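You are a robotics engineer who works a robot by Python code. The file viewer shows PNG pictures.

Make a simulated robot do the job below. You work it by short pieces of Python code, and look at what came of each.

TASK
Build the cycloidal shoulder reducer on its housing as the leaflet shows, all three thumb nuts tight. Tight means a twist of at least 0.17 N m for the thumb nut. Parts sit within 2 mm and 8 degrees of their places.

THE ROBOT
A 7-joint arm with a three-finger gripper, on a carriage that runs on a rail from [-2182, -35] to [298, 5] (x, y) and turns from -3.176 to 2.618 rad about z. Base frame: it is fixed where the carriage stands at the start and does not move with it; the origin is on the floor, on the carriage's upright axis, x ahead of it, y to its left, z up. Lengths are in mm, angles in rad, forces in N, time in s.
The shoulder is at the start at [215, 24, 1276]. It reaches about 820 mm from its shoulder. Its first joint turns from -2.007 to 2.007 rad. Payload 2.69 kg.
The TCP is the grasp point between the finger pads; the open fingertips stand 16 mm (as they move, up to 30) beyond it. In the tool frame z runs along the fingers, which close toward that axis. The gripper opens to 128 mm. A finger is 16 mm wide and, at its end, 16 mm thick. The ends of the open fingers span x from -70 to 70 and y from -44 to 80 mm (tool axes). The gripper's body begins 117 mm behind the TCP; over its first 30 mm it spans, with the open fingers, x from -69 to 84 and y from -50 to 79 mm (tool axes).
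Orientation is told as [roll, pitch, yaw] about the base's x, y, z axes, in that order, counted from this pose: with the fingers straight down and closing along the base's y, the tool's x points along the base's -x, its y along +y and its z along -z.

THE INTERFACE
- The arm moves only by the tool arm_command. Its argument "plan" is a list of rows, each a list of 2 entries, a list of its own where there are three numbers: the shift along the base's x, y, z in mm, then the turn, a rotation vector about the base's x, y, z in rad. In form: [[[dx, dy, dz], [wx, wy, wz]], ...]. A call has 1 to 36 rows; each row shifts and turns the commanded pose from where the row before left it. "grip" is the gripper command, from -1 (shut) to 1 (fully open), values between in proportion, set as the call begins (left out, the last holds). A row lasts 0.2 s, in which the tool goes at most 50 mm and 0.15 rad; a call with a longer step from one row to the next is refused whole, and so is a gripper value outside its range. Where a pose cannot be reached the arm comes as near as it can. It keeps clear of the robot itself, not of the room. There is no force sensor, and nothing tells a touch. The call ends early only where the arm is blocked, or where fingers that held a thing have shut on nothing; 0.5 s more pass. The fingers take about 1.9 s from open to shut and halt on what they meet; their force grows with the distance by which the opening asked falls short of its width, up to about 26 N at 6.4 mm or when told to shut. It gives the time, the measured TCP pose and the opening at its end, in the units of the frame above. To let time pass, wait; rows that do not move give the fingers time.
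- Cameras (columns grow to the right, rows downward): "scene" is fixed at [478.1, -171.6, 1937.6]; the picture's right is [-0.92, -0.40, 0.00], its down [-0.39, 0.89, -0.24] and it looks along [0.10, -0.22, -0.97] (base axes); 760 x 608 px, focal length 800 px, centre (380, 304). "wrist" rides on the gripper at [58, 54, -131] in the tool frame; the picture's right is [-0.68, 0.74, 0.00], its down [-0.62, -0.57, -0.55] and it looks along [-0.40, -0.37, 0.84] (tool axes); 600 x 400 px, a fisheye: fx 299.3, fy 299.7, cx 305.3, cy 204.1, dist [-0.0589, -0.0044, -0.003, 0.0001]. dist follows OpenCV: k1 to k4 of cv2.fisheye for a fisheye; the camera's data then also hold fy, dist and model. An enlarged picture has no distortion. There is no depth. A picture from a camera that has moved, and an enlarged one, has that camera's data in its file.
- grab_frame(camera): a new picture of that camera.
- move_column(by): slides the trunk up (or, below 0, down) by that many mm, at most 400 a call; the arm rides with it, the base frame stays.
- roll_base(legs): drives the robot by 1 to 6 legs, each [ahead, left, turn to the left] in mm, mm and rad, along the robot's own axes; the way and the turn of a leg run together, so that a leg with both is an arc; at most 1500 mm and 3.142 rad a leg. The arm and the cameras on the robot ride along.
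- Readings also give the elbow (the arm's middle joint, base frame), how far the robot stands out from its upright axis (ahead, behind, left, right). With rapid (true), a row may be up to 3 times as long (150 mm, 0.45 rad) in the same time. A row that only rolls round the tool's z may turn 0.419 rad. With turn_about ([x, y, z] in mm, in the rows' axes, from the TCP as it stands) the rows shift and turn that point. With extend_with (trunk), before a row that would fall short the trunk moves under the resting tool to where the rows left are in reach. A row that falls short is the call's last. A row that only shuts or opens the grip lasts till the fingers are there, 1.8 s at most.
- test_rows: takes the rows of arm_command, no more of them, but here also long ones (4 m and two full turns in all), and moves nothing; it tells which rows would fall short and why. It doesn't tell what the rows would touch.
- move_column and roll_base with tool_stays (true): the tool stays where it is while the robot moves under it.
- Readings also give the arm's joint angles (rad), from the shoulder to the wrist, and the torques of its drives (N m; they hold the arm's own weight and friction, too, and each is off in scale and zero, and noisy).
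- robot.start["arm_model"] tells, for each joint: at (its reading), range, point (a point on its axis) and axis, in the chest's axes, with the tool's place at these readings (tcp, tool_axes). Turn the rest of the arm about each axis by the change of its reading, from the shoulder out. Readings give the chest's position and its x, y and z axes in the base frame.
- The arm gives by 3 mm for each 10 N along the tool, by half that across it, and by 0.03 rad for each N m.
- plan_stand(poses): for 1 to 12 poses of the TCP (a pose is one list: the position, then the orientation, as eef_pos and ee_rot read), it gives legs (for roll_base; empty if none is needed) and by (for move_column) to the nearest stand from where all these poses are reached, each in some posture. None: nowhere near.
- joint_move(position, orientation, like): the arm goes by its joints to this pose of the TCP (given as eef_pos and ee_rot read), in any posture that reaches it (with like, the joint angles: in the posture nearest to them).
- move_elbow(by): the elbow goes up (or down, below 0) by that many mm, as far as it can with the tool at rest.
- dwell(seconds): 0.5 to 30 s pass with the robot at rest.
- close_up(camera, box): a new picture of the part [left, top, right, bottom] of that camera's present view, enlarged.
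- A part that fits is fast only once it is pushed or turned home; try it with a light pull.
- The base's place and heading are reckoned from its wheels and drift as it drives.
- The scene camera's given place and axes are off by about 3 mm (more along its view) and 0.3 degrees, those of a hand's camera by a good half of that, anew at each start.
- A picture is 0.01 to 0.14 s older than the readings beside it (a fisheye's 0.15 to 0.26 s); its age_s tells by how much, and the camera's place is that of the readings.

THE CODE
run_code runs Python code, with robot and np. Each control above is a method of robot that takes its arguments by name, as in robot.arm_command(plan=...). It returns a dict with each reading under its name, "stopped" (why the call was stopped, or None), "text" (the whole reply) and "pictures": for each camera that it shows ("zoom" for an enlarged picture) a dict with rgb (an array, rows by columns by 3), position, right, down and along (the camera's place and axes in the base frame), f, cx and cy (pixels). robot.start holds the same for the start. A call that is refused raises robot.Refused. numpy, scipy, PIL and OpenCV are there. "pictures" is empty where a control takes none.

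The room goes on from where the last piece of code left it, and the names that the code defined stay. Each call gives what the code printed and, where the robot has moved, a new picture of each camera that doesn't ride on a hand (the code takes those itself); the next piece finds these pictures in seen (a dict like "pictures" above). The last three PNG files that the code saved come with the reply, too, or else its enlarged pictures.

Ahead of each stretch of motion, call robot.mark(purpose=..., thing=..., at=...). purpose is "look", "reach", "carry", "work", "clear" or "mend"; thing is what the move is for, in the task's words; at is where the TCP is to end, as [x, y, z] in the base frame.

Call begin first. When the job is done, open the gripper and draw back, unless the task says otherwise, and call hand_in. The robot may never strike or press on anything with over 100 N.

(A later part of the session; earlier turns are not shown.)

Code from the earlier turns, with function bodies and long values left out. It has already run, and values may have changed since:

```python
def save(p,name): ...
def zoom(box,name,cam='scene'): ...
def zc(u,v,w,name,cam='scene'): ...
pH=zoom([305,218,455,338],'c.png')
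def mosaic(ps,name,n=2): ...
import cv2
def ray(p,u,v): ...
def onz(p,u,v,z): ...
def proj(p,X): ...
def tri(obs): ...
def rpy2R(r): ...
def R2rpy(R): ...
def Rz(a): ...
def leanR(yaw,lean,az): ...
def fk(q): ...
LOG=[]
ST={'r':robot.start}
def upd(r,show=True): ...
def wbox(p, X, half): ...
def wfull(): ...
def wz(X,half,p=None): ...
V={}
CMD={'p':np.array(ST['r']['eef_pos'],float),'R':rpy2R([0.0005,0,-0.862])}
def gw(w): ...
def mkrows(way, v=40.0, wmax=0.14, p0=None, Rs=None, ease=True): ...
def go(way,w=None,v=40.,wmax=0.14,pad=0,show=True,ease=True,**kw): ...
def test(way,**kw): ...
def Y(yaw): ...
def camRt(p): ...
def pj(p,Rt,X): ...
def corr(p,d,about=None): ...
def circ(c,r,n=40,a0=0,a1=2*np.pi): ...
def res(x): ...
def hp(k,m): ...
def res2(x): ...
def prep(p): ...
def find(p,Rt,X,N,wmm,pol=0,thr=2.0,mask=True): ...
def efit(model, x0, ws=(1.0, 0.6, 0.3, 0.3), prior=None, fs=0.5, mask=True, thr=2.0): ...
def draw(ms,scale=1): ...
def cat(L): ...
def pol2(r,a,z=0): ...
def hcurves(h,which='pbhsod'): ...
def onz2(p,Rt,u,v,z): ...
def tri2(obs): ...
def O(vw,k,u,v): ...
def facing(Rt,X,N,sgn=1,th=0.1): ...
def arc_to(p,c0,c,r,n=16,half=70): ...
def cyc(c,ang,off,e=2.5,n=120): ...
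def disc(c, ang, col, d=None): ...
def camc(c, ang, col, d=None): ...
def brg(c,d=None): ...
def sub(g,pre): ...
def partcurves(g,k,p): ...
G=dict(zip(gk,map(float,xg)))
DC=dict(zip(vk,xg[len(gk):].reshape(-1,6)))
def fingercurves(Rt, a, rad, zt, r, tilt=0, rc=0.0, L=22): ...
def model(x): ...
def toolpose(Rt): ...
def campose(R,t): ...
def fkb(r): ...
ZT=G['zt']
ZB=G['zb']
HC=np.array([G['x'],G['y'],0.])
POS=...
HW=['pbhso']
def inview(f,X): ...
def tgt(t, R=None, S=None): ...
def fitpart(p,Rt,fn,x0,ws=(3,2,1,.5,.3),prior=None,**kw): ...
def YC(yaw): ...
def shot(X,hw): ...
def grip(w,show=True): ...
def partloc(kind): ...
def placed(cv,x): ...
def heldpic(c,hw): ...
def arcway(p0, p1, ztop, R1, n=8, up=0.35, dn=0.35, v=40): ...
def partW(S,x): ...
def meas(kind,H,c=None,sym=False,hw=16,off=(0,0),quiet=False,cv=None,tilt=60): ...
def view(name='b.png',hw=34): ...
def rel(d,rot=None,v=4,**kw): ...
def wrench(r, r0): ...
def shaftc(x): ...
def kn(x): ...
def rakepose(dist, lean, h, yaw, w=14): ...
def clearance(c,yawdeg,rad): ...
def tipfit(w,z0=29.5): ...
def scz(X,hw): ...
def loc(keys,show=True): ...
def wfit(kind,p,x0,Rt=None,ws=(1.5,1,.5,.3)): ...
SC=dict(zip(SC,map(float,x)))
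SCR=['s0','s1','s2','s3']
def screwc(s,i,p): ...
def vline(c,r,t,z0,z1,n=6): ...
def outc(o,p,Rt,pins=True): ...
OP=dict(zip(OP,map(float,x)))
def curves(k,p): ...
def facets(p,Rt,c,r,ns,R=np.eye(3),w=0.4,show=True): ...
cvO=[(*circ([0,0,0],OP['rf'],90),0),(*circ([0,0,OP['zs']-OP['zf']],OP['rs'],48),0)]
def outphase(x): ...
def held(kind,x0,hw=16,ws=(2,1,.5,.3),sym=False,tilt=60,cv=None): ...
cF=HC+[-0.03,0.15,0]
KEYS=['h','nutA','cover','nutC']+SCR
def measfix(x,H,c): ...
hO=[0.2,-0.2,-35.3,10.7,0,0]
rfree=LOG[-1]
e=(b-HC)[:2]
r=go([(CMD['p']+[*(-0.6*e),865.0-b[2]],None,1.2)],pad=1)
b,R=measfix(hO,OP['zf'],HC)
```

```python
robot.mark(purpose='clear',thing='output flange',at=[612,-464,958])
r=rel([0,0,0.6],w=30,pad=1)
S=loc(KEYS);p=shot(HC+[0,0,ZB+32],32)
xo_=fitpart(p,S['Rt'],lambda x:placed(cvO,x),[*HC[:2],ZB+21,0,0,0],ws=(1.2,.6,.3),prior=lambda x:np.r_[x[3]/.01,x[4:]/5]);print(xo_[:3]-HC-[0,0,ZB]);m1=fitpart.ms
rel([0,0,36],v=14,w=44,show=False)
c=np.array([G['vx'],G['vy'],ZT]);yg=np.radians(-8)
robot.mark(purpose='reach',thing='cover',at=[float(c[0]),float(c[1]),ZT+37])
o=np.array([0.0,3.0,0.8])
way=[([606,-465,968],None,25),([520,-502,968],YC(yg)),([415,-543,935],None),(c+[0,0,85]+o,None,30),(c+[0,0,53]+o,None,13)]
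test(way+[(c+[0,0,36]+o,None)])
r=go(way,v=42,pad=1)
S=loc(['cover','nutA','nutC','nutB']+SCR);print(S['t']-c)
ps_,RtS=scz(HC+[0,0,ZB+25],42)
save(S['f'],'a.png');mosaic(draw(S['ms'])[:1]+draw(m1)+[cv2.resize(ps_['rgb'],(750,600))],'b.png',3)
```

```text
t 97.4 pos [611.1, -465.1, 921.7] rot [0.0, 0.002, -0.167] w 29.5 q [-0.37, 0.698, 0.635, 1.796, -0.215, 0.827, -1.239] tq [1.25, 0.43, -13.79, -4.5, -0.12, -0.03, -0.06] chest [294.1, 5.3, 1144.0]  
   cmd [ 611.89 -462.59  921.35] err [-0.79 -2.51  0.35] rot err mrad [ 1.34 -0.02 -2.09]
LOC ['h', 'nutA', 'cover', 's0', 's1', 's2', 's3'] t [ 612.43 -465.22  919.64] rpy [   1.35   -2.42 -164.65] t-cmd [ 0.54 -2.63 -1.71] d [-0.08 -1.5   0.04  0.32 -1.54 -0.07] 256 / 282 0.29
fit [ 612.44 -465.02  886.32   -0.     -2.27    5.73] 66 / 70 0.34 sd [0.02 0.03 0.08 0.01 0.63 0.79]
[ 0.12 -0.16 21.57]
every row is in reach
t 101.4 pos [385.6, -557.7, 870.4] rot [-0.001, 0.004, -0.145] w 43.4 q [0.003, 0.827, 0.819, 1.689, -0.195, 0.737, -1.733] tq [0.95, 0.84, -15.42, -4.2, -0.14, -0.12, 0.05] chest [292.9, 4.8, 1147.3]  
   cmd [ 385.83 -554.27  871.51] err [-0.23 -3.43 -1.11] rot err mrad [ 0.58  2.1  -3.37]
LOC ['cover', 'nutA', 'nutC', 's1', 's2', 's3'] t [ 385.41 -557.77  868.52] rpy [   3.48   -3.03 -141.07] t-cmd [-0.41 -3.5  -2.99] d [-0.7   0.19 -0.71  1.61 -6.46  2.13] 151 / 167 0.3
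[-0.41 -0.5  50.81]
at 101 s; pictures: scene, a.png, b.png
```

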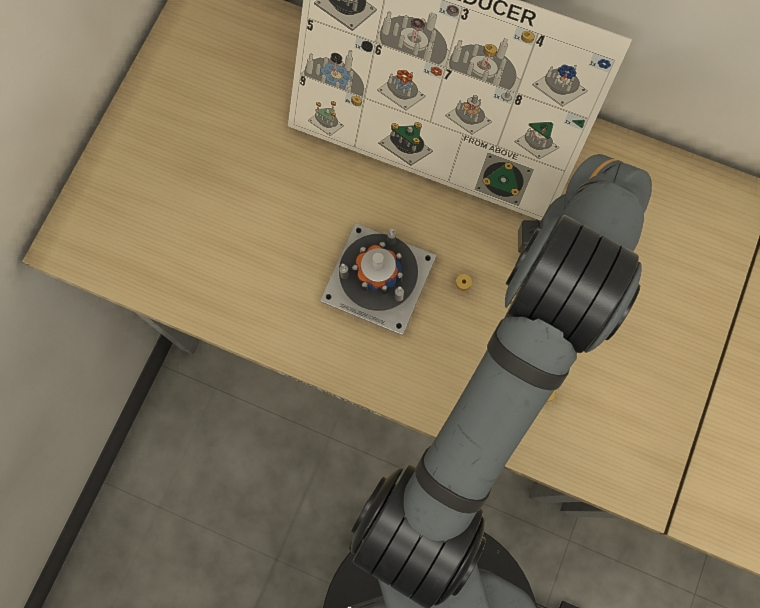

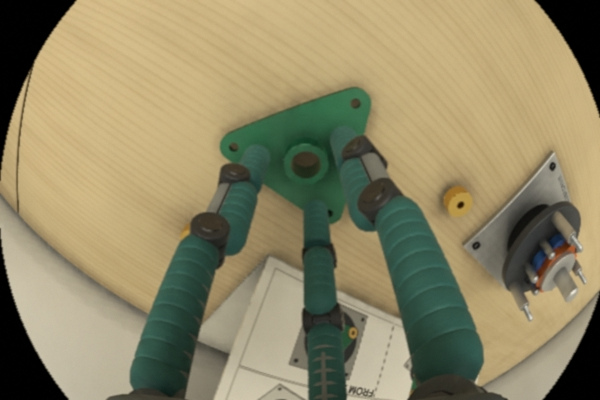

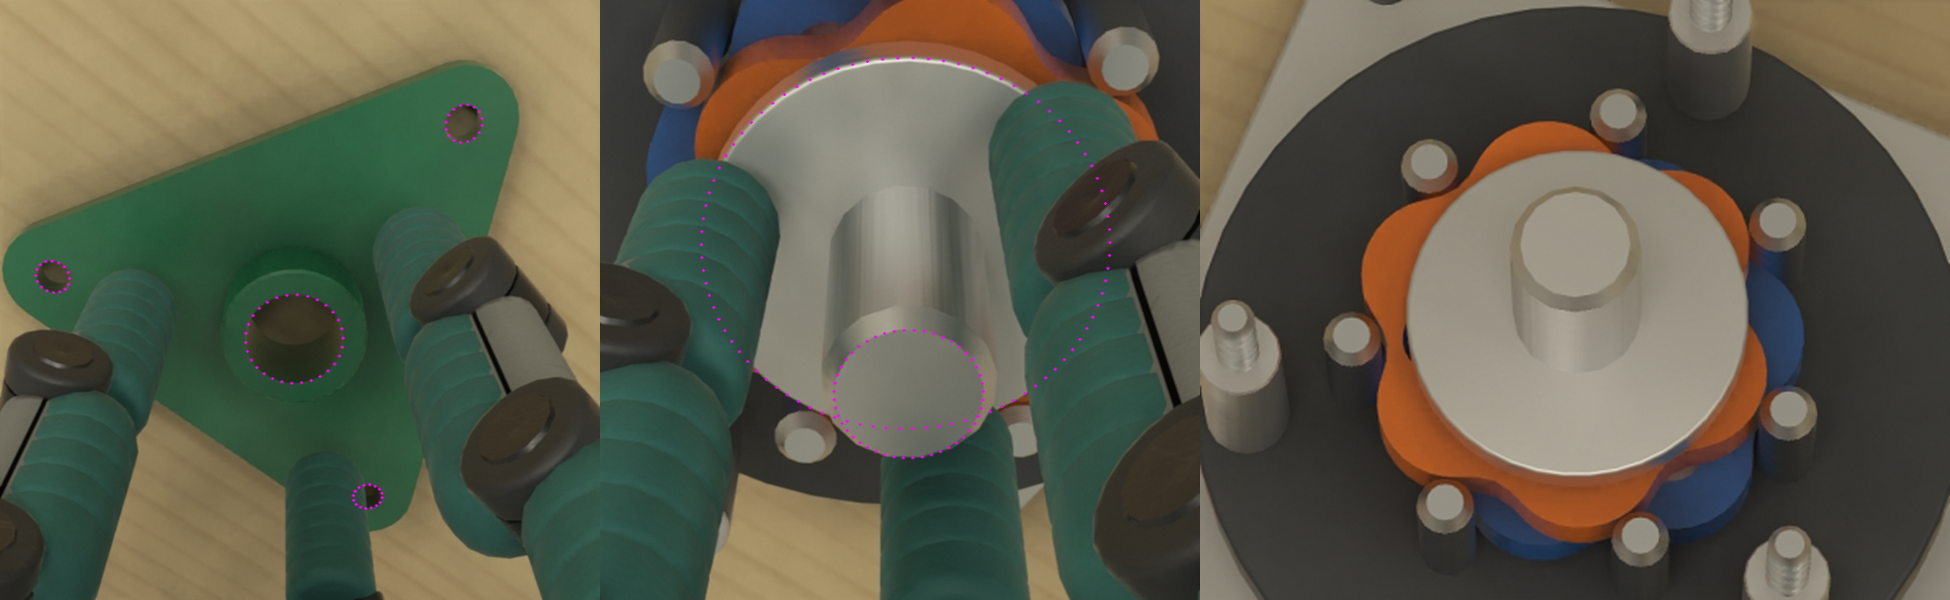

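```python
xo2=fitpart(ps_,RtS,lambda x:placed(cvO,np.r_[x[0],x[1],ZB+21.3,0,0,0]),HC[:2],ws=(1.2,.6,.3));print(xo2-HC[:2])
rel([0.2,0.7,-13],rot=[0,0,np.radians(-5)],v=5,pad=1)
S=loc(['cover','nutA','h']+SCR);print(S['t']-c)
cvC=[(*cat([circ(pol2(G['vR'],120*i,0),G['vrh'],30) for i in range(3)]+[circ([0,0,G['vhh']-G['vh']],G['vri'],40)]),[-0.3,1,0])]
if 35.3<S['t'][2]-ZT<41:
    r=grip(21.5)
    hv=held('cover',[0.25,-0.22,ZT+5-S['t'][2],G['va']-np.degrees(R2rpy(S['R'])[2]),0,0],hw=52,cv=cvC)
    mosaic(draw(fitpart.ms),'b.png',1)
```

```text
fit [ 612.85 -465.11] 93 / 121 0.39 sd [0.01 0.01]
[ 0.53 -0.25]
t 102.6 pos [386.8, -557.4, 857.7] rot [0.001, 0.004, -0.227] w 43.4 q [-0.012, 0.843, 0.852, 1.684, -0.188, 0.703, -1.641] tq [1.16, 0.74, -14.94, -3.95, -0.13, -0.14, -0.05] chest [292.8, 4.9, 1147.3]  
   cmd [ 386.03 -553.57  858.51] err [ 0.77 -3.83 -0.81] rot err mrad [2.7  1.59 1.89]
LOC ['cover', 'nutA', 's2', 's3'] t [ 387.21 -557.32  855.58] rpy [   1.96   -2.57 -224.97] t-cmd [ 1.18 -3.76 -2.93] d [-0.51 -0.18 -0.6  -0.68 -6.43  2.74] 139 / 147 0.22
[ 1.38 -0.06 37.87]
t 103.9 pos [386.7, -557.2, 857.6] rot [0.001, 0.004, -0.227] w 26.5 q [-0.01, 0.843, 0.852, 1.684, -0.187, 0.705, -1.642] tq [1.29, 0.34, -14.91, -4.0, -0.15, -0.1, 0.01] chest [292.8, 4.8, 1147.3]  
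fit [  0.2   -0.13 -33.03 103.41  -5.07  -4.98] 90 / 96 0.16 sd [0.03 0.03 0.09 0.04 2.64 3.44]
at 104 s; pictures: scene, b.png
```

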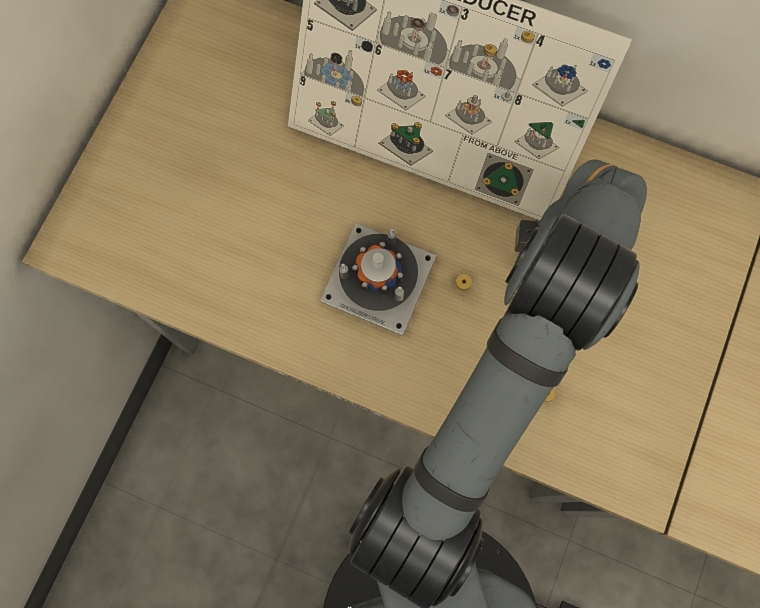

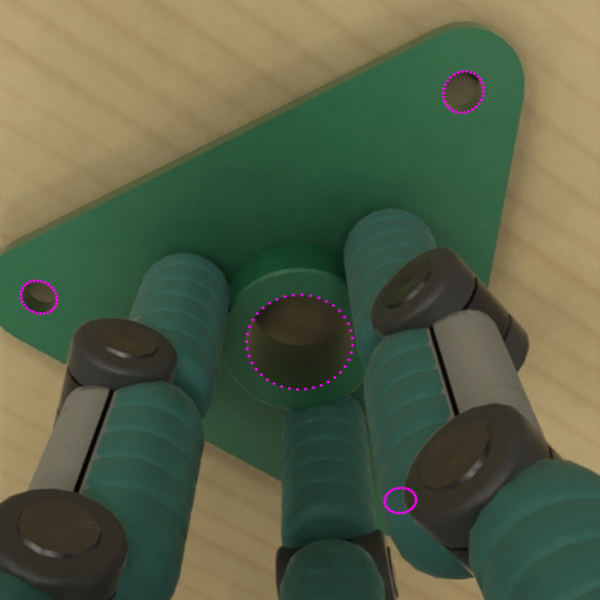

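```python
yaw=np.radians(151.04-103.41);cS=HC+[0.4,-0.25,0];ct=cS-Rz(yaw)@[0.2,-0.13,0]
robot.mark(purpose='carry',thing='cover',at=[float(HC[0]),float(HC[1]),925.0])
OFF=np.array([-0.2,2.7,0.3])
way=[([389,-552,892],None),([420,-538,955],YC(-0.08)),([500,-505,990],YC(0.35)),([598,-466,988],YC(yaw-0.03)),(ct+[0,0,978]+OFF,YC(yaw),20),(ct+[0,0,963]+OFF,None,8)]
r=go(way,v=36,pad=1)
KEYS=['h','nutA']+SCR;HW[0]='ps'
b,R=meas('cover',5,c=cS,hw=52,cv=cvC,tilt=10);view(hw=25);save(ST['S']['f'],'a.png')
```

```text
t 106.9 pos [612.9, -464.2, 963.4] rot [0.001, 0.004, 0.825] w 26.5 q [-0.258, 0.541, 0.52, 1.81, -0.255, 0.946, -2.215] tq [0.81, 1.06, -13.73, -5.2, -0.13, -0.1, -0.03] chest [293.0, 4.7, 1146.9]  
   cmd [ 612.29 -462.47  963.3 ] err [ 0.61 -1.73  0.1 ] rot err mrad [-1.27  1.44 -4.3 ]
LOC ['h', 's0', 's1', 's2', 's3'] t [ 612.49 -462.16  961.73] rpy [-14.87   4.71 825.31] t-cmd [ 0.2   0.31 -1.57] d [ -3.17   1.08  -0.45 -11.68 -11.76  -0.48] 42 / 47 0.31
fit [  0.14  -0.1  -32.97 103.49  -2.11  -2.77] 73 / 81 0.16 sd [0.03 0.03 0.09 0.05 2.84 3.39]
PART bottom-target xy [0.26 2.47] z 923.77 ang 150.78 tilt [-11.16  12.94]
at 107 s; pictures: scene, b.png, a.png
```

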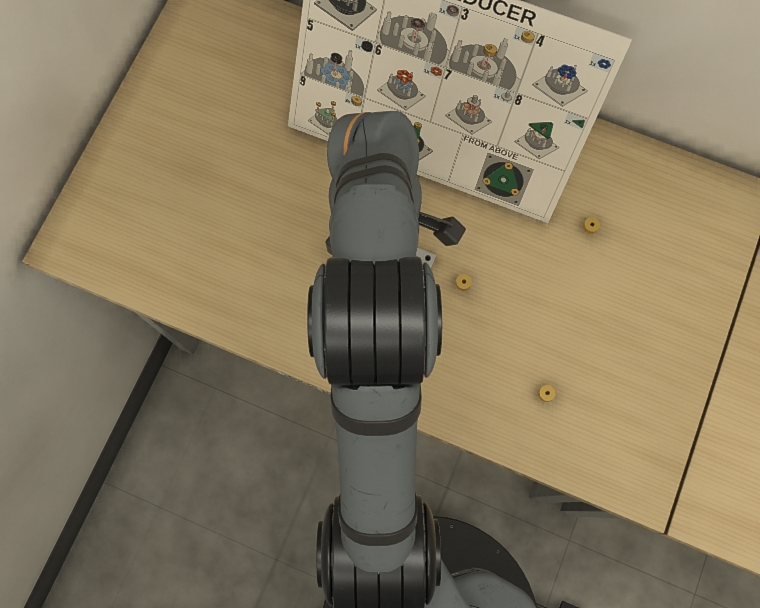

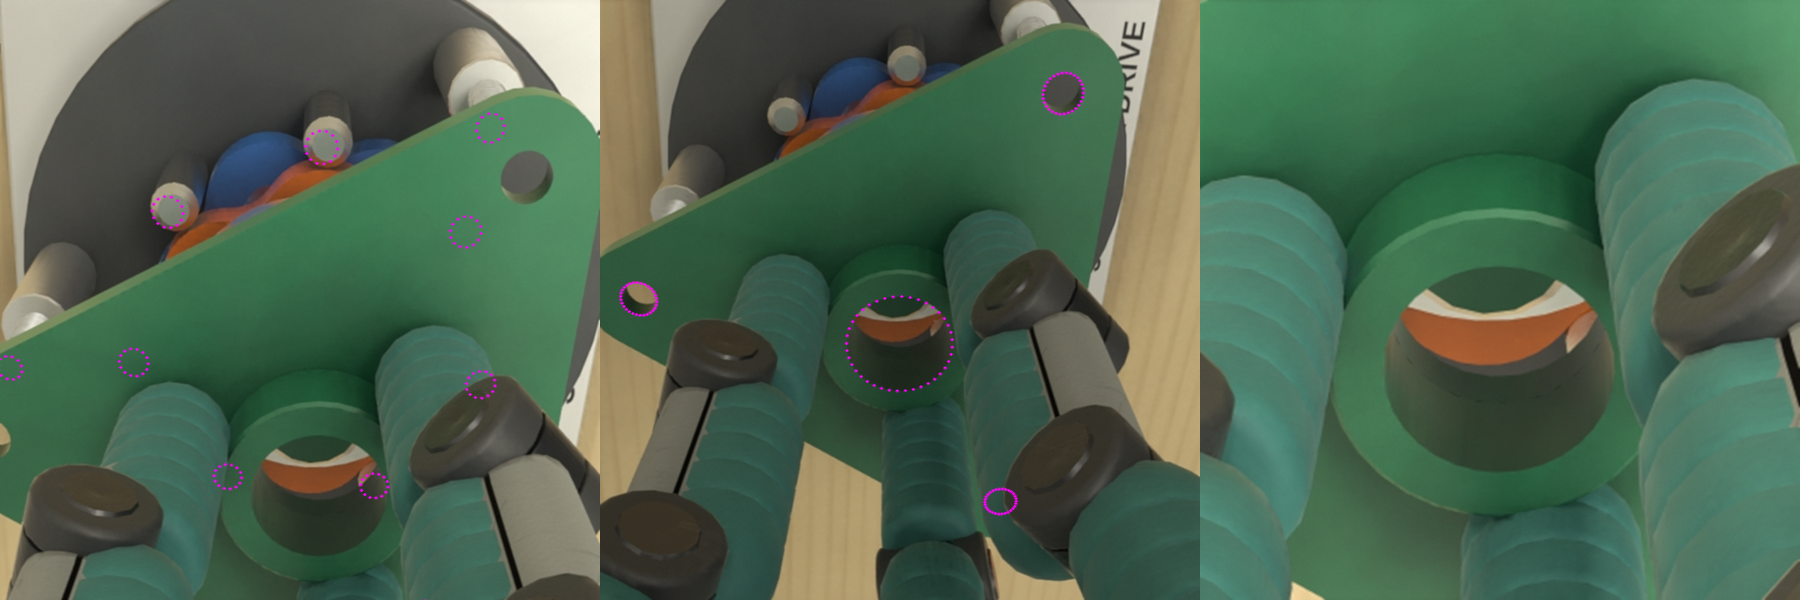

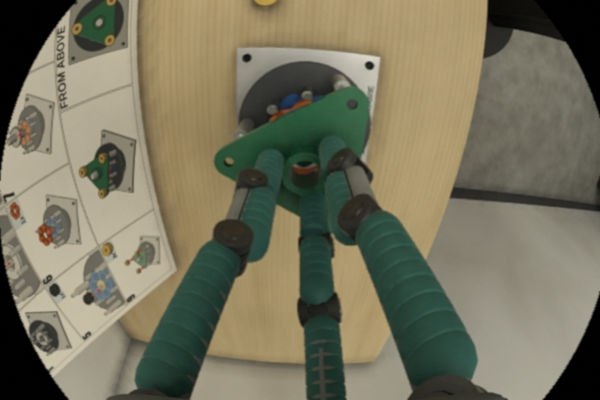

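```python
XP=dict(rd=56.,z1=856.8,z0=851.,hp=64.,zp=ZT+6,ro=6.)
def extrac(e,t):
    t=np.array(t,float);X,N=circ(HC,e['rd'],120);X0,_=circ(HC,56.,120);fr=((t-X0)*N).sum(1)>0;X[:,2]=np.where(fr,e['z0'],e['z1']);L=[(X,N,1)]
    for i in range(4):
        n=pol2(1,1.05+90*i);v=pol2(1,91.05+90*i)
        if (t-HC)@n<60:
            s=np.linspace(-60,60,30)[:,None];L.append((HC+n*e['hp']+s*v+[0,0,e['zp']],np.tile(n,(30,1)),[0.3,0,-1]))
    for i in range(3): L.append((*vline(HC+pol2(G['Rs'],G['as_']+120*i),e['ro'],t,862,884,10),0))
    return L
vs=[(pH,corr(pH,DC['S'])),(V['1']['h'],corr(V['1']['h'],DC['1'])),(V['2']['h'],corr(V['2']['h'],DC['2'])),(V['3']['h'],corr(V['3']['h'],DC['3']))]
m=lambda x:[(p,Rt,*c) for p,Rt in vs for c in extrac(dict(zip(XP,x)),Rt[1])]
x=efit(m,list(XP.values()),ws=(1.5,1,.6,.4),fs=1);XP=dict(zip(XP,map(float,x)));print(XP,efit.info)
POS['x']=(HC+[0,0,845],75)
def greenmask(p):
    g=prep(p);gr=(g[...,1]>1.25*g[...,0]);p['_m']=cv2.dilate((gr|(p['_m']>0)).astype(np.uint8),np.ones((7,7),np.uint8))
def curves(k,p):
    if k in('h','x') or (k[0]=='s' and len(k)==2): greenmask(p)
    if k=='h': return hcurves(G,HW[0])
    if k=='x': return extrac(XP,p['position'])
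    if k[0]=='s' and len(k)==2: return screwc(SC,int(k[1]),p)
    if k=='out': return outc(OP,p,None,False)
    return partcurves(G,k,p)
KEYS=['x','h','nutA']+SCR;HW[0]='pso'
b,R=meas('cover',5,c=cS,hw=52,cv=cvC,tilt=10);mosaic(draw(ST['S']['ms'])[:2]+draw(m(x))[1:2],'b.png',3)
```

```text
{'rd': 55.77909046592833, 'z1': 857.1643957693685, 'z0': 849.2849910090893, 'hp': 64.49797500439875, 'zp': 823.6938500406458, 'ro': 5.9870317745459944} {'n': 674, 'inl': 642, 'med': 0.24, 'sd': array([0.01, 0.03, 0.07, 0.04, 0.13, 0.01])}
LOC ['x', 'h', 's0', 's1', 's2', 's3'] t [ 613.76 -464.34  961.4 ] rpy [  2.49  -0.16 827.08] t-cmd [ 1.47 -1.87 -1.9 ] d [-0.65 -3.26 -0.1   3.67 -2.29  1.21] 187 / 203 0.28
fit [  0.15  -0.11 -32.98 103.49  -2.48  -2.98] 74 / 81 0.13 sd [0.03 0.03 0.09 0.05 2.82 3.38]
PART bottom-target xy [1.17 0.88] z 923.42 ang 150.87 tilt [-2.11 -2.32]
at 107 s; pictures: b.png
```

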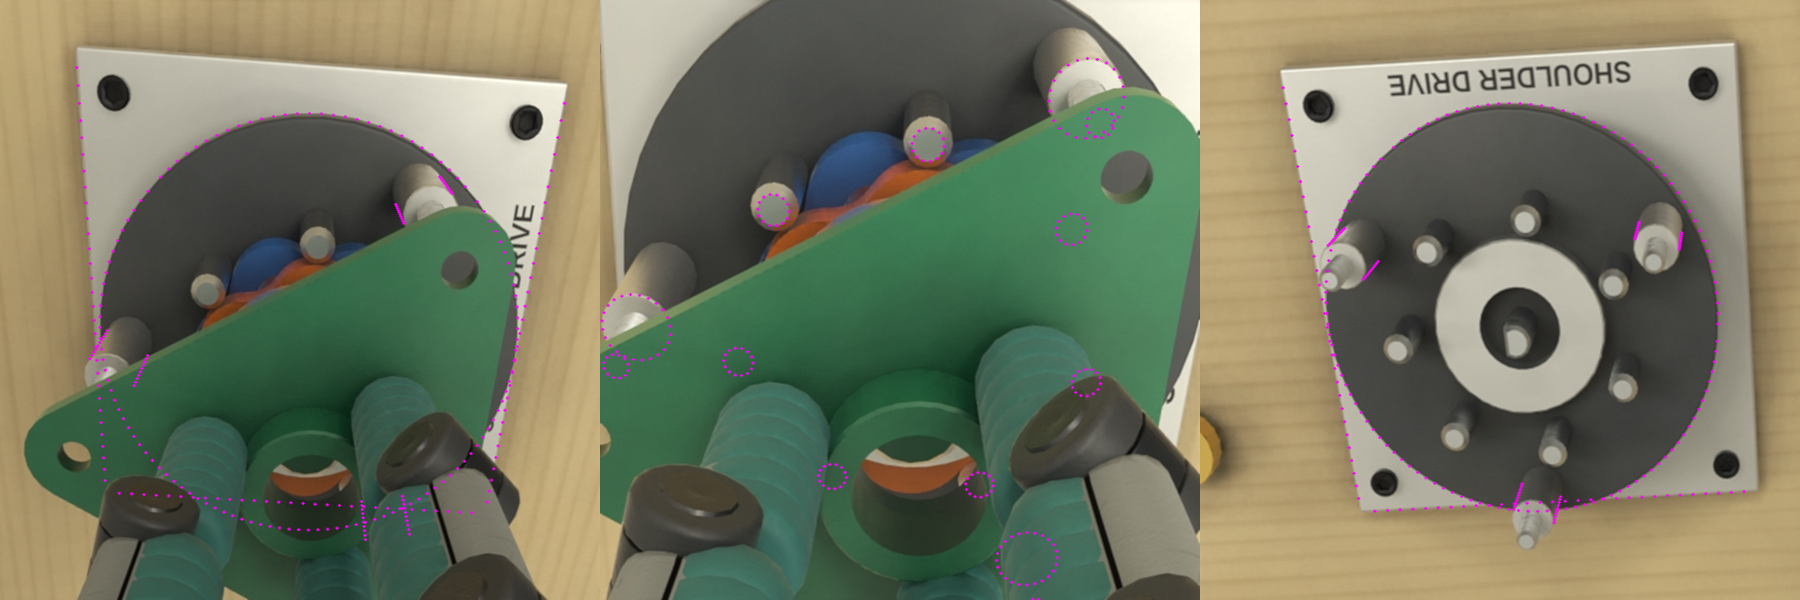

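```python
rfree=LOG[-1]
r=rel([-1.0,-0.8,-6],rot=[0,0,0.002],v=3,pad=1)
print(wrench(r,rfree))
b,R=meas('cover',5,c=cS,hw=52,cv=cvC,tilt=10);view(hw=25)
```

```text
t 108.2 pos [611.7, -465.0, 958.0] rot [0.001, 0.003, 0.831] w 26.5 q [-0.255, 0.541, 0.536, 1.813, -0.248, 0.923, -2.22] tq [1.25, 0.65, -12.93, -4.51, -0.11, -0.08, -0.03] chest [292.8, 4.8, 1146.9]  
   cmd [ 611.29 -463.27  957.3 ] err [ 0.41 -1.73  0.7 ] rot err mrad [-0.54  0.76 -0.3 ]
[ 0.05 -0.07  2.67]
LOC ['x', 'h', 's0', 's1', 's2', 's3'] t [ 613.02 -466.1   954.43] rpy [  4.18   0.84 834.55] t-cmd [ 1.73 -2.83 -2.87] d [ 0.42 -0.97 -1.32  2.66 -0.57  0.85] 166 / 180 0.23
fit [  0.14  -0.1  -32.98 103.48  -1.6   -2.67] 73 / 81 0.13 sd [0.03 0.03 0.09 0.05 2.79 3.43]
PART bottom-target xy [ 0.34 -0.87] z 916.45 ang 151.3 tilt [ 0.68 -3.08]
at 108 s; pictures: scene, b.png
```

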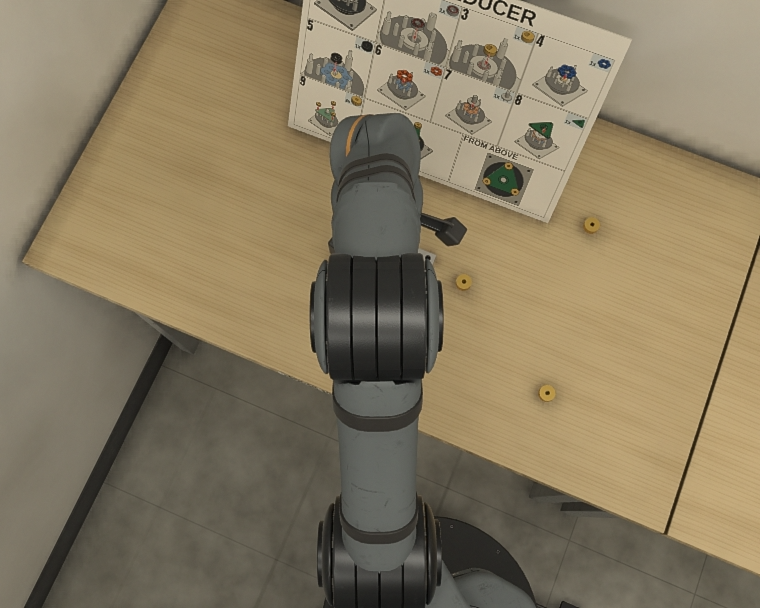

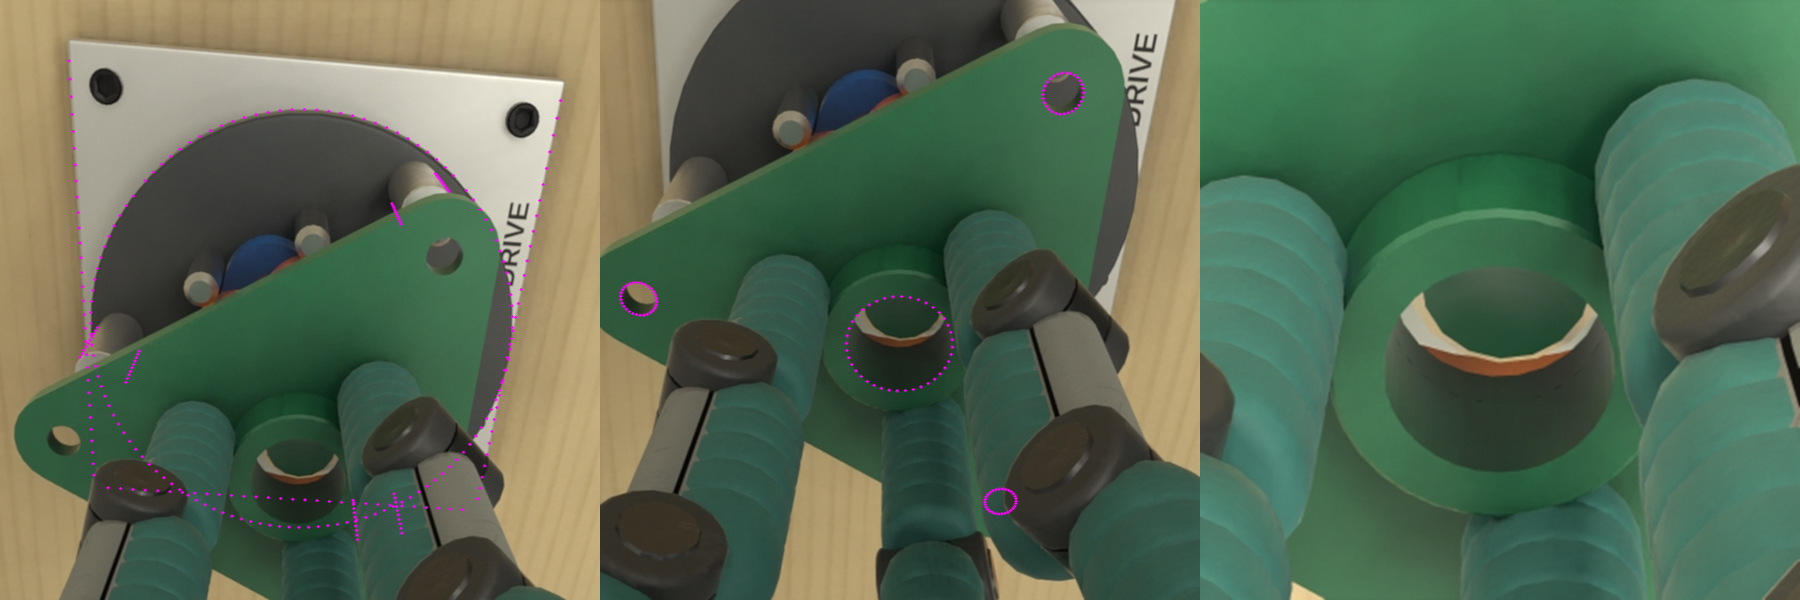

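```python
r=go([(CMD['p']+[-0.4,0.7,-0.8],None,0.8),(CMD['p']+[-0.5,0.8,-10.8],Rz(-0.003)@CMD['R'],2.6)],pad=1)
print(wrench(r,rfree))
b,R=meas('cover',5,c=HC,hw=52,cv=cvC,tilt=10)
def studviews(z=None,hw=9): return [shot(HC+pol2(48,G['as_']+120*i,z or G['zs']),hw) for i in range(3) if inview(ST['S']['f'],HC+pol2(48,G['as_']+120*i,G['zs']))]
mosaic(draw(ST['S']['ms'])[:1]+draw(fitpart.ms)+[heldpic(ST['held'],25)]+studviews(),'b.png',3)
```

```text
t 109.9 pos [610.6, -466.7, 947.6] rot [0.002, 0.001, 0.823] w 26.5 q [-0.257, 0.548, 0.557, 1.824, -0.237, 0.888, -2.208] tq [1.16, 0.87, -13.81, -5.12, -0.16, -0.22, 0.03] chest [292.9, 4.7, 1146.9]  
   cmd [ 610.79 -462.47  946.5 ] err [-0.19 -4.23  1.1 ] rot err mrad [ 1.61  0.14 -5.3 ]
[0.01 0.42 0.58]
LOC ['x', 'h', 's0', 's1', 's2', 's3'] t [ 610.36 -465.98  945.63] rpy [  1.43  -2.15 835.77] t-cmd [-0.43 -3.51 -0.87] d [-1.36 -2.8  -0.25  0.96 -3.16  9.81] 144 / 156 0.28
fit [  0.24  -0.23 -33.19 103.24 -10.47  -4.53] 65 / 75 0.22 sd [0.04 0.04 0.1  0.07 4.69 5.16]
PART bottom-target xy [-1.56 -1.01] z 907.44 ang 151.12 tilt [-11.18   1.12]
at 110 s; pictures: scene, b.png
```

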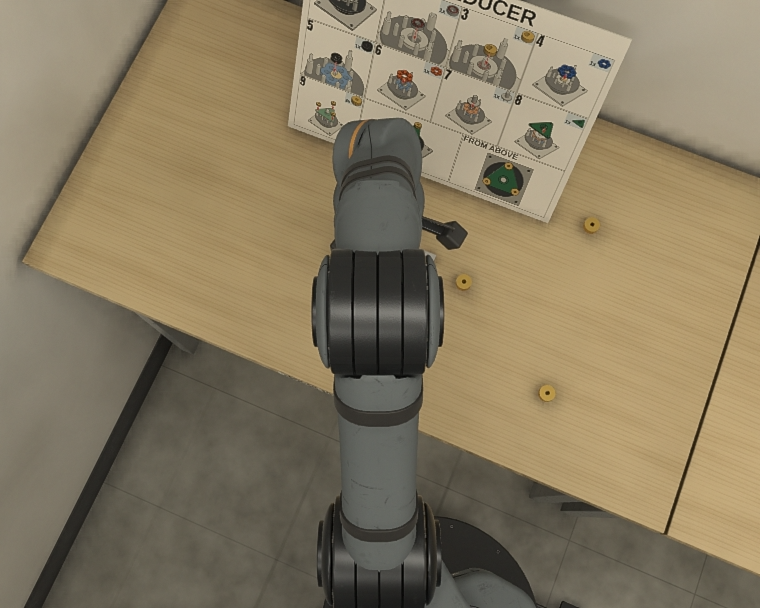

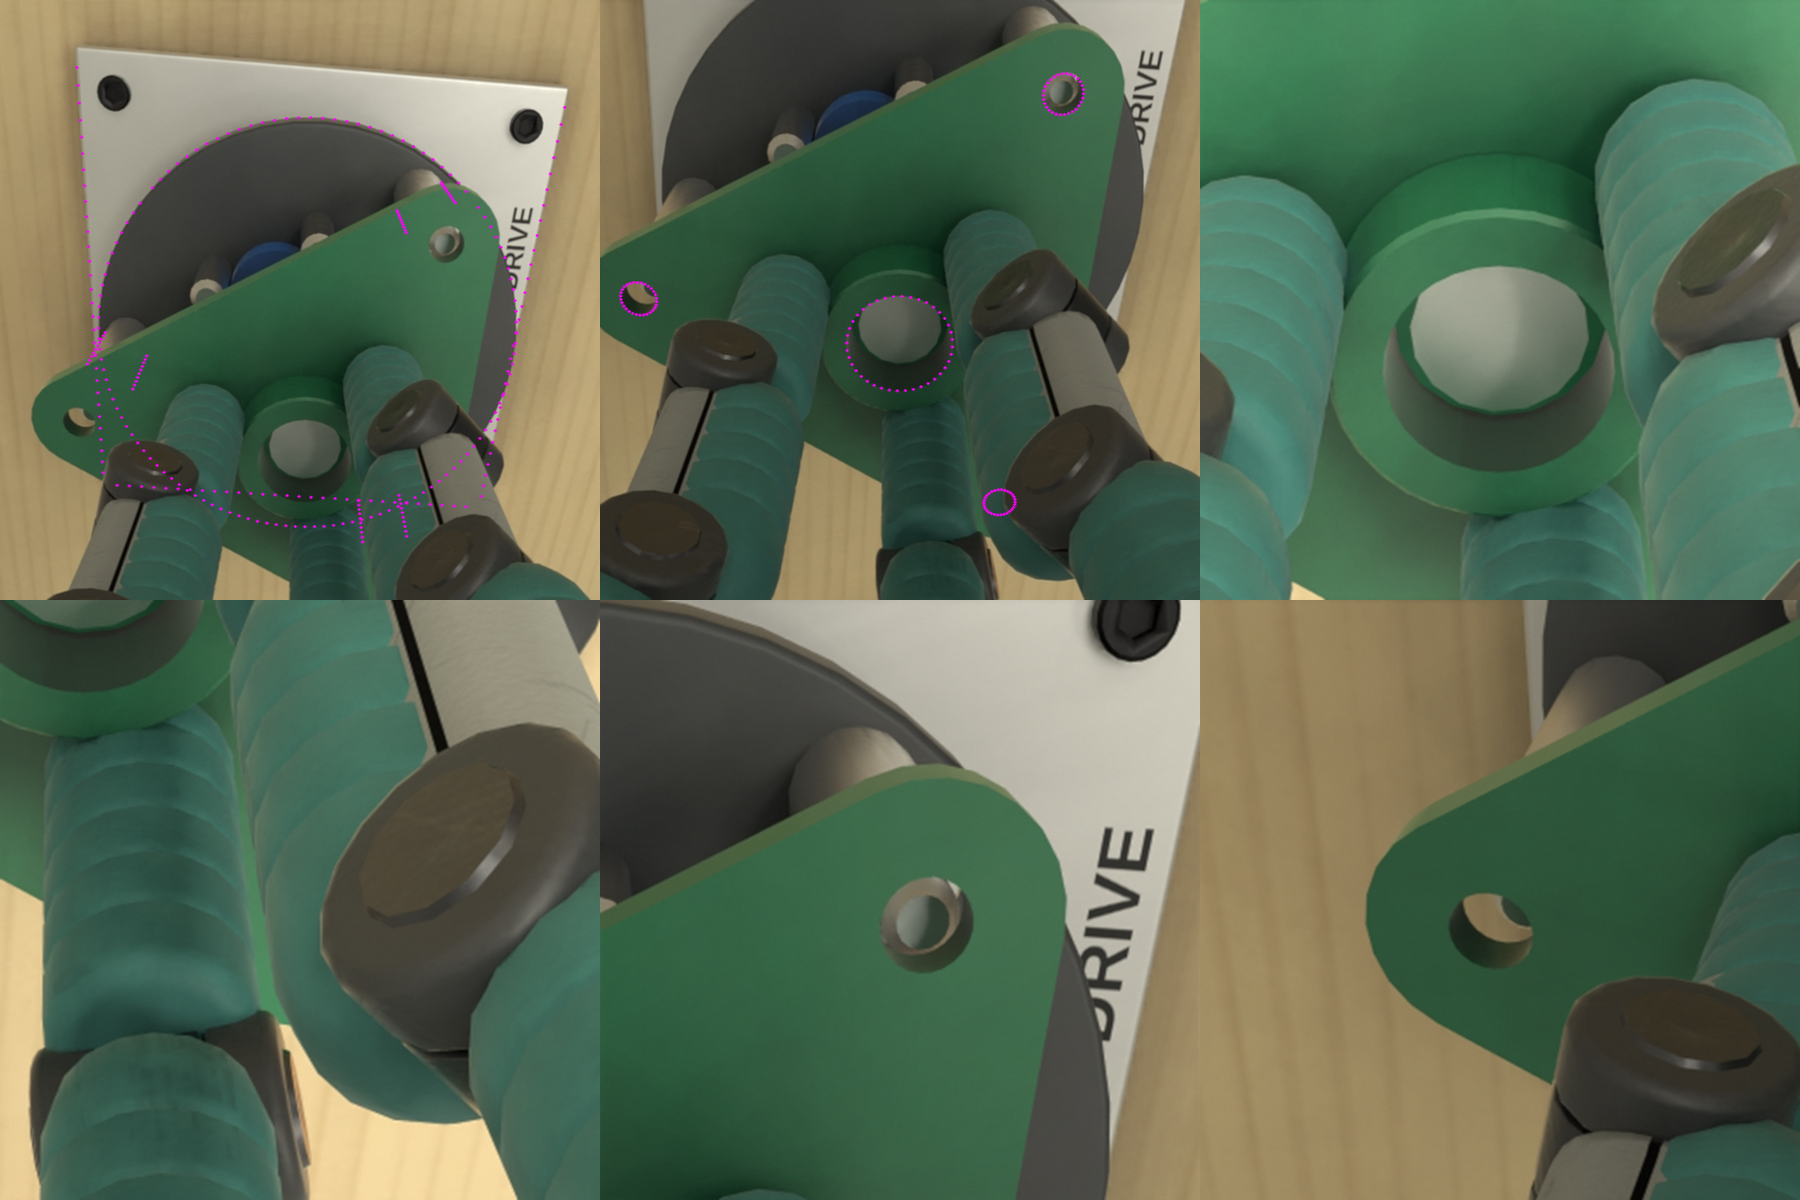

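```python
sv=studviews();print(pj(sv[1],ST['S']['Rt'],HC+pol2(48,G['as_']+120,G['zs'])),pj(sv[2],ST['S']['Rt'],HC+pol2(48,G['as_']+240,G['zs'])))
hV=[0.15,-0.11,-32.98,103.48,-2,-2.8]
r=rel([1.2,0.8,-2.2],v=1.3,pad=1)
print(wrench(r,rfree))
b,R=measfix(hV,5,HC)
def studov():
    sv=studviews();Rt=ST['S']['Rt'];t,R=partW(ST['S'],np.array(hV,float))
    X,N=cat([circ(HC+pol2(48,G['as_']+120*i,G['zs']),2.0,12) for i in range(3)]+[circ(t+R@pol2(48,120*i,0),3.3,24) for i in range(3)])
    return draw([(p,Rt,X,N,0) for p in sv[-2:]])
mosaic(draw(ST['S']['ms'])[:1]+studov(),'b.png',3)
```

```text
[323.92 324.83] [324.7  307.24]
t 111.2 pos [611.0, -463.6, 944.7] rot [0.001, 0.002, 0.822] w 26.5 q [-0.262, 0.55, 0.56, 1.834, -0.232, 0.869, -2.197] tq [1.29, 0.25, -13.02, -4.86, -0.2, 0.08, -0.02] chest [292.8, 4.7, 1146.9]  
   cmd [ 611.99 -461.67  944.3 ] err [-0.99 -1.93  0.4 ] rot err mrad [ 0.2   0.09 -6.3 ]
[ 0.4  -0.51  1.01]
LOC ['x', 'h', 's0', 's1', 's2', 's3'] t [ 611.74 -464.94  941.43] rpy [  2.94  -0.17 825.76] t-cmd [-0.25 -3.26 -2.87] d [-1.73 -2.19 -0.15  2.36 -1.67  0.29] 148 / 159 0.24
PART bottom-target xy [-0.46  0.05] z 903.45 ang 150.79 tilt [-1.32 -2.82]
at 111 s; pictures: scene, b.png
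```

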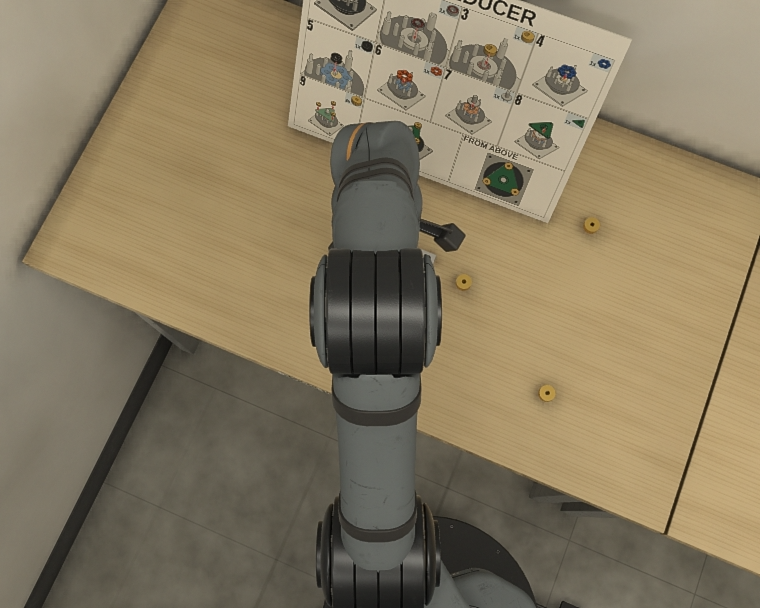

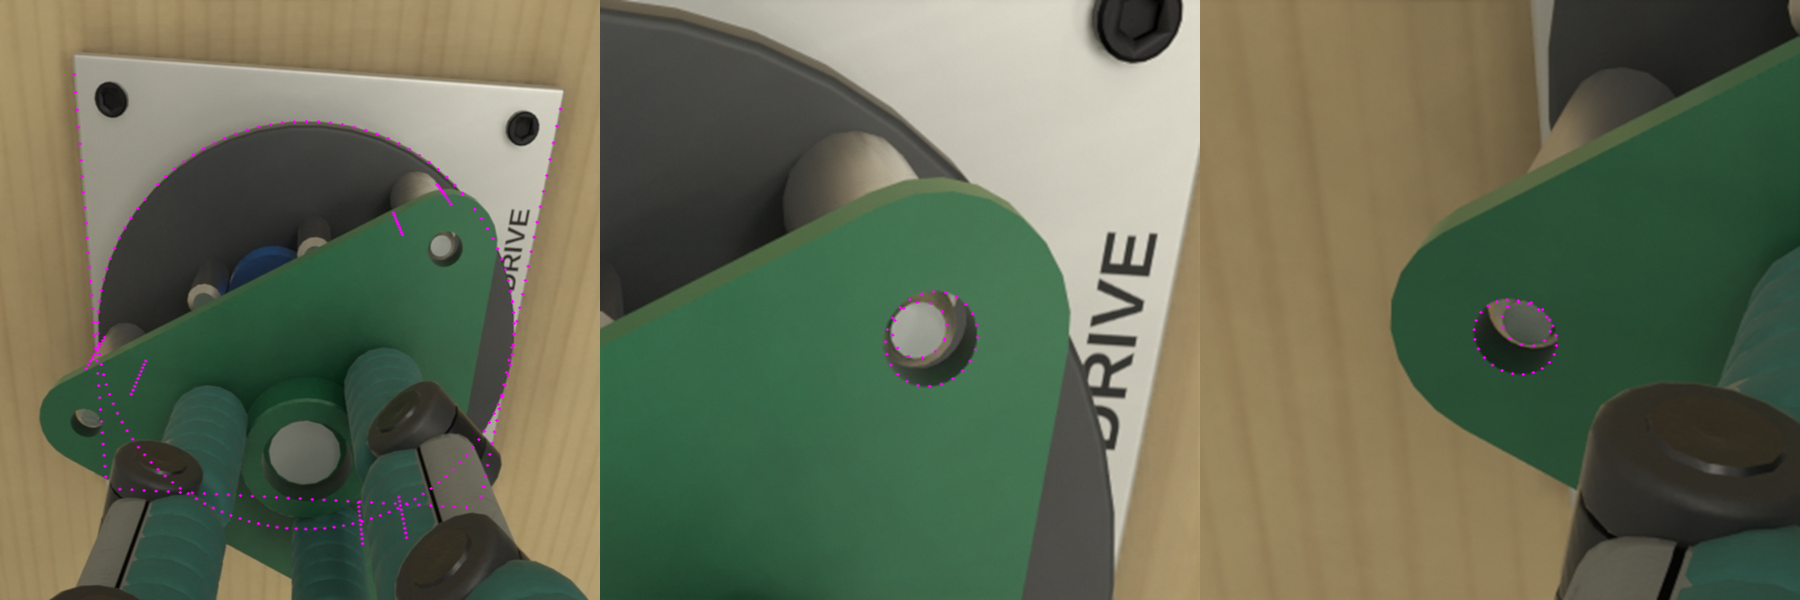

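```python
r=go([(CMD['p']+[0.3,0,-1],Rz(0.004)@CMD['R'],1),(CMD['p']+[0.4,0,-8],None,2.5)],pad=1)
F=wrench(r,rfree);print(F)
b,R=measfix(hV,5,HC)
if np.linalg.norm(F)<8 and b[2]<898:
    r=go([(CMD['p']+[*(0.15*F[:2]),G['zo']-b[2]-1.0],None,2.5)],pad=1)
    print(wrench(r,rfree))
    b,R=measfix(hV,5,HC)
mosaic(draw(ST['S']['ms'])[:1]+studov(),'b.png',3)
```

```text
t 112.9 pos [610.5, -463.9, 936.0] rot [0.002, 0.001, 0.833] w 26.5 q [-0.262, 0.552, 0.579, 1.841, -0.223, 0.84, -2.201] tq [1.8, 0.56, -13.54, -4.69, -0.12, -0.02, -0.08] chest [292.8, 4.8, 1146.9]  
   cmd [ 612.39 -461.67  936.3 ] err [-1.89 -2.23 -0.3 ] rot err mrad [1.61 0.15 0.7 ]
[ 0.43 -0.21  0.94]
LOC ['x', 'h', 's0', 's1', 's2', 's3'] t [ 612.52 -464.91  932.69] rpy [  3.4   -0.55 835.03] t-cmd [ 0.14 -3.24 -3.61] d [ 0.13 -1.09 -0.58  3.35 -0.74 -1.7 ] 146 / 151 0.26
PART bottom-target xy [0.32 0.09] z 894.71 ang 151.32 tilt [-1.21 -3.43]
t 114.1 pos [609.9, -463.8, 928.6] rot [-0.003, 0.001, 0.831] w 26.5 q [-0.265, 0.559, 0.593, 1.854, -0.211, 0.805, -2.194] tq [0.73, 0.85, -13.67, -4.69, -0.32, 0.04, 0.02] chest [292.9, 4.7, 1146.9]  
   cmd [ 612.45 -461.7   927.43] err [-2.55 -2.1   1.17] rot err mrad [-1.76 -3.54 -1.3 ]
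[ 0.73 -0.45  0.2 ]
LOC ['x', 'h', 's0', 's1', 's2', 's3'] t [ 612.05 -465.22  926.6 ] rpy [  3.16   0.26 834.99] t-cmd [-0.4  -3.52 -0.83] d [-0.49 -3.3   1.36  4.19  1.71  2.07] 144 / 153 0.22
PART bottom-target xy [-0.17 -0.25] z 888.62 ang 151.32 tilt [-0.84 -2.66]
at 114 s; pictures: scene, b.png
```

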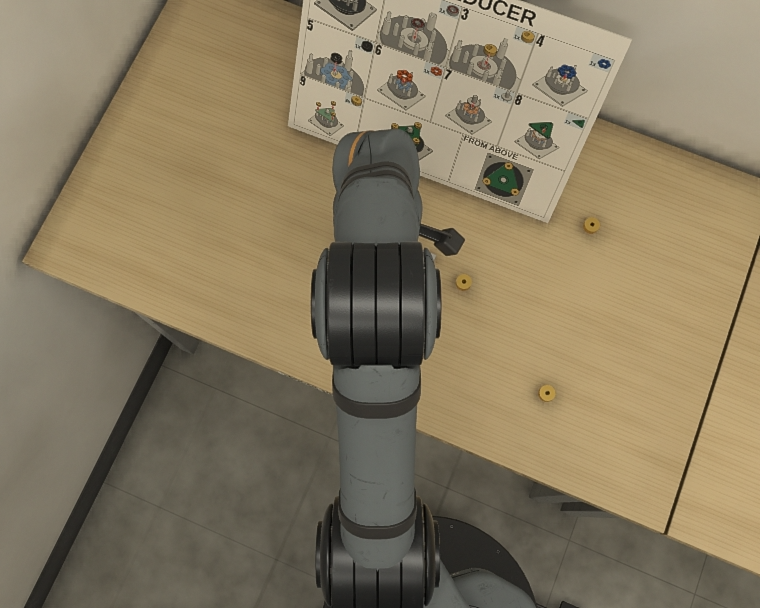

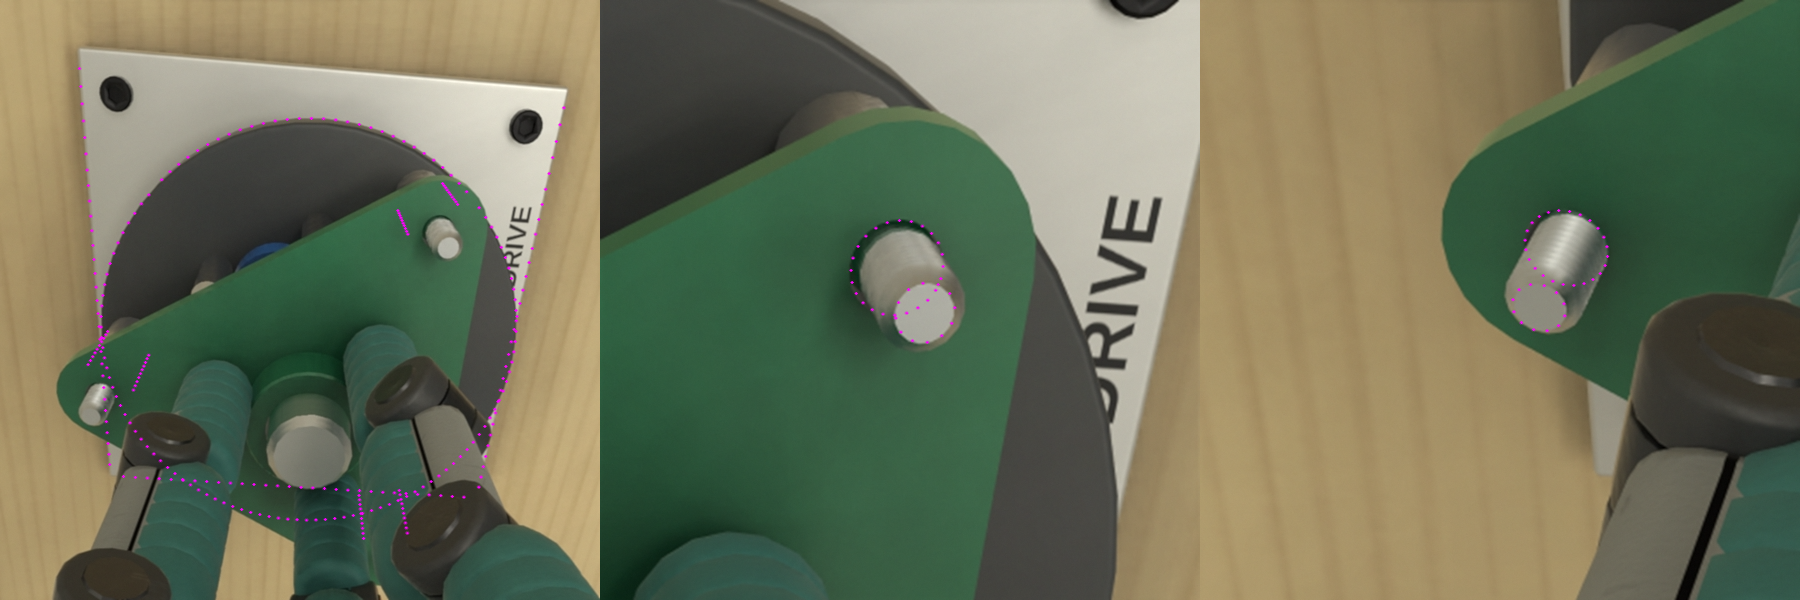

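```python
r=rel([0,0.1,-2.8],v=1.5,pad=1)
print(wrench(r,rfree))
b,R=measfix(hV,5,HC)
mosaic(draw(ST['S']['ms'])[:1]+studov(),'b.png',3)
```

```text
t 114.8 pos [610.0, -463.8, 928.1] rot [0.001, 0.002, 0.833] w 26.5 q [-0.265, 0.555, 0.599, 1.85, -0.213, 0.806, -2.192] tq [1.55, 0.75, -11.76, -3.48, -0.2, -0.1, -0.03] chest [292.5, 5.2, 1147.0]  
   cmd [ 612.45 -461.6   924.63] err [-2.45 -2.2   3.47] rot err mrad [0.2  0.09 0.7 ]
[0.57 0.01 6.77]
LOC ['x', 'h', 's0', 's1', 's2', 's3'] t [ 611.99 -464.55  925.15] rpy [  1.98  -0.36 834.81] t-cmd [-0.47 -2.95  0.53] d [-0.93 -2.37  0.21  3.09 -0.57  0.75] 145 / 155 0.24
PART bottom-target xy [-0.18  0.41] z 887.17 ang 151.31 tilt [-2.13 -2.33]
at 115 s; pictures: scene, b.png
```

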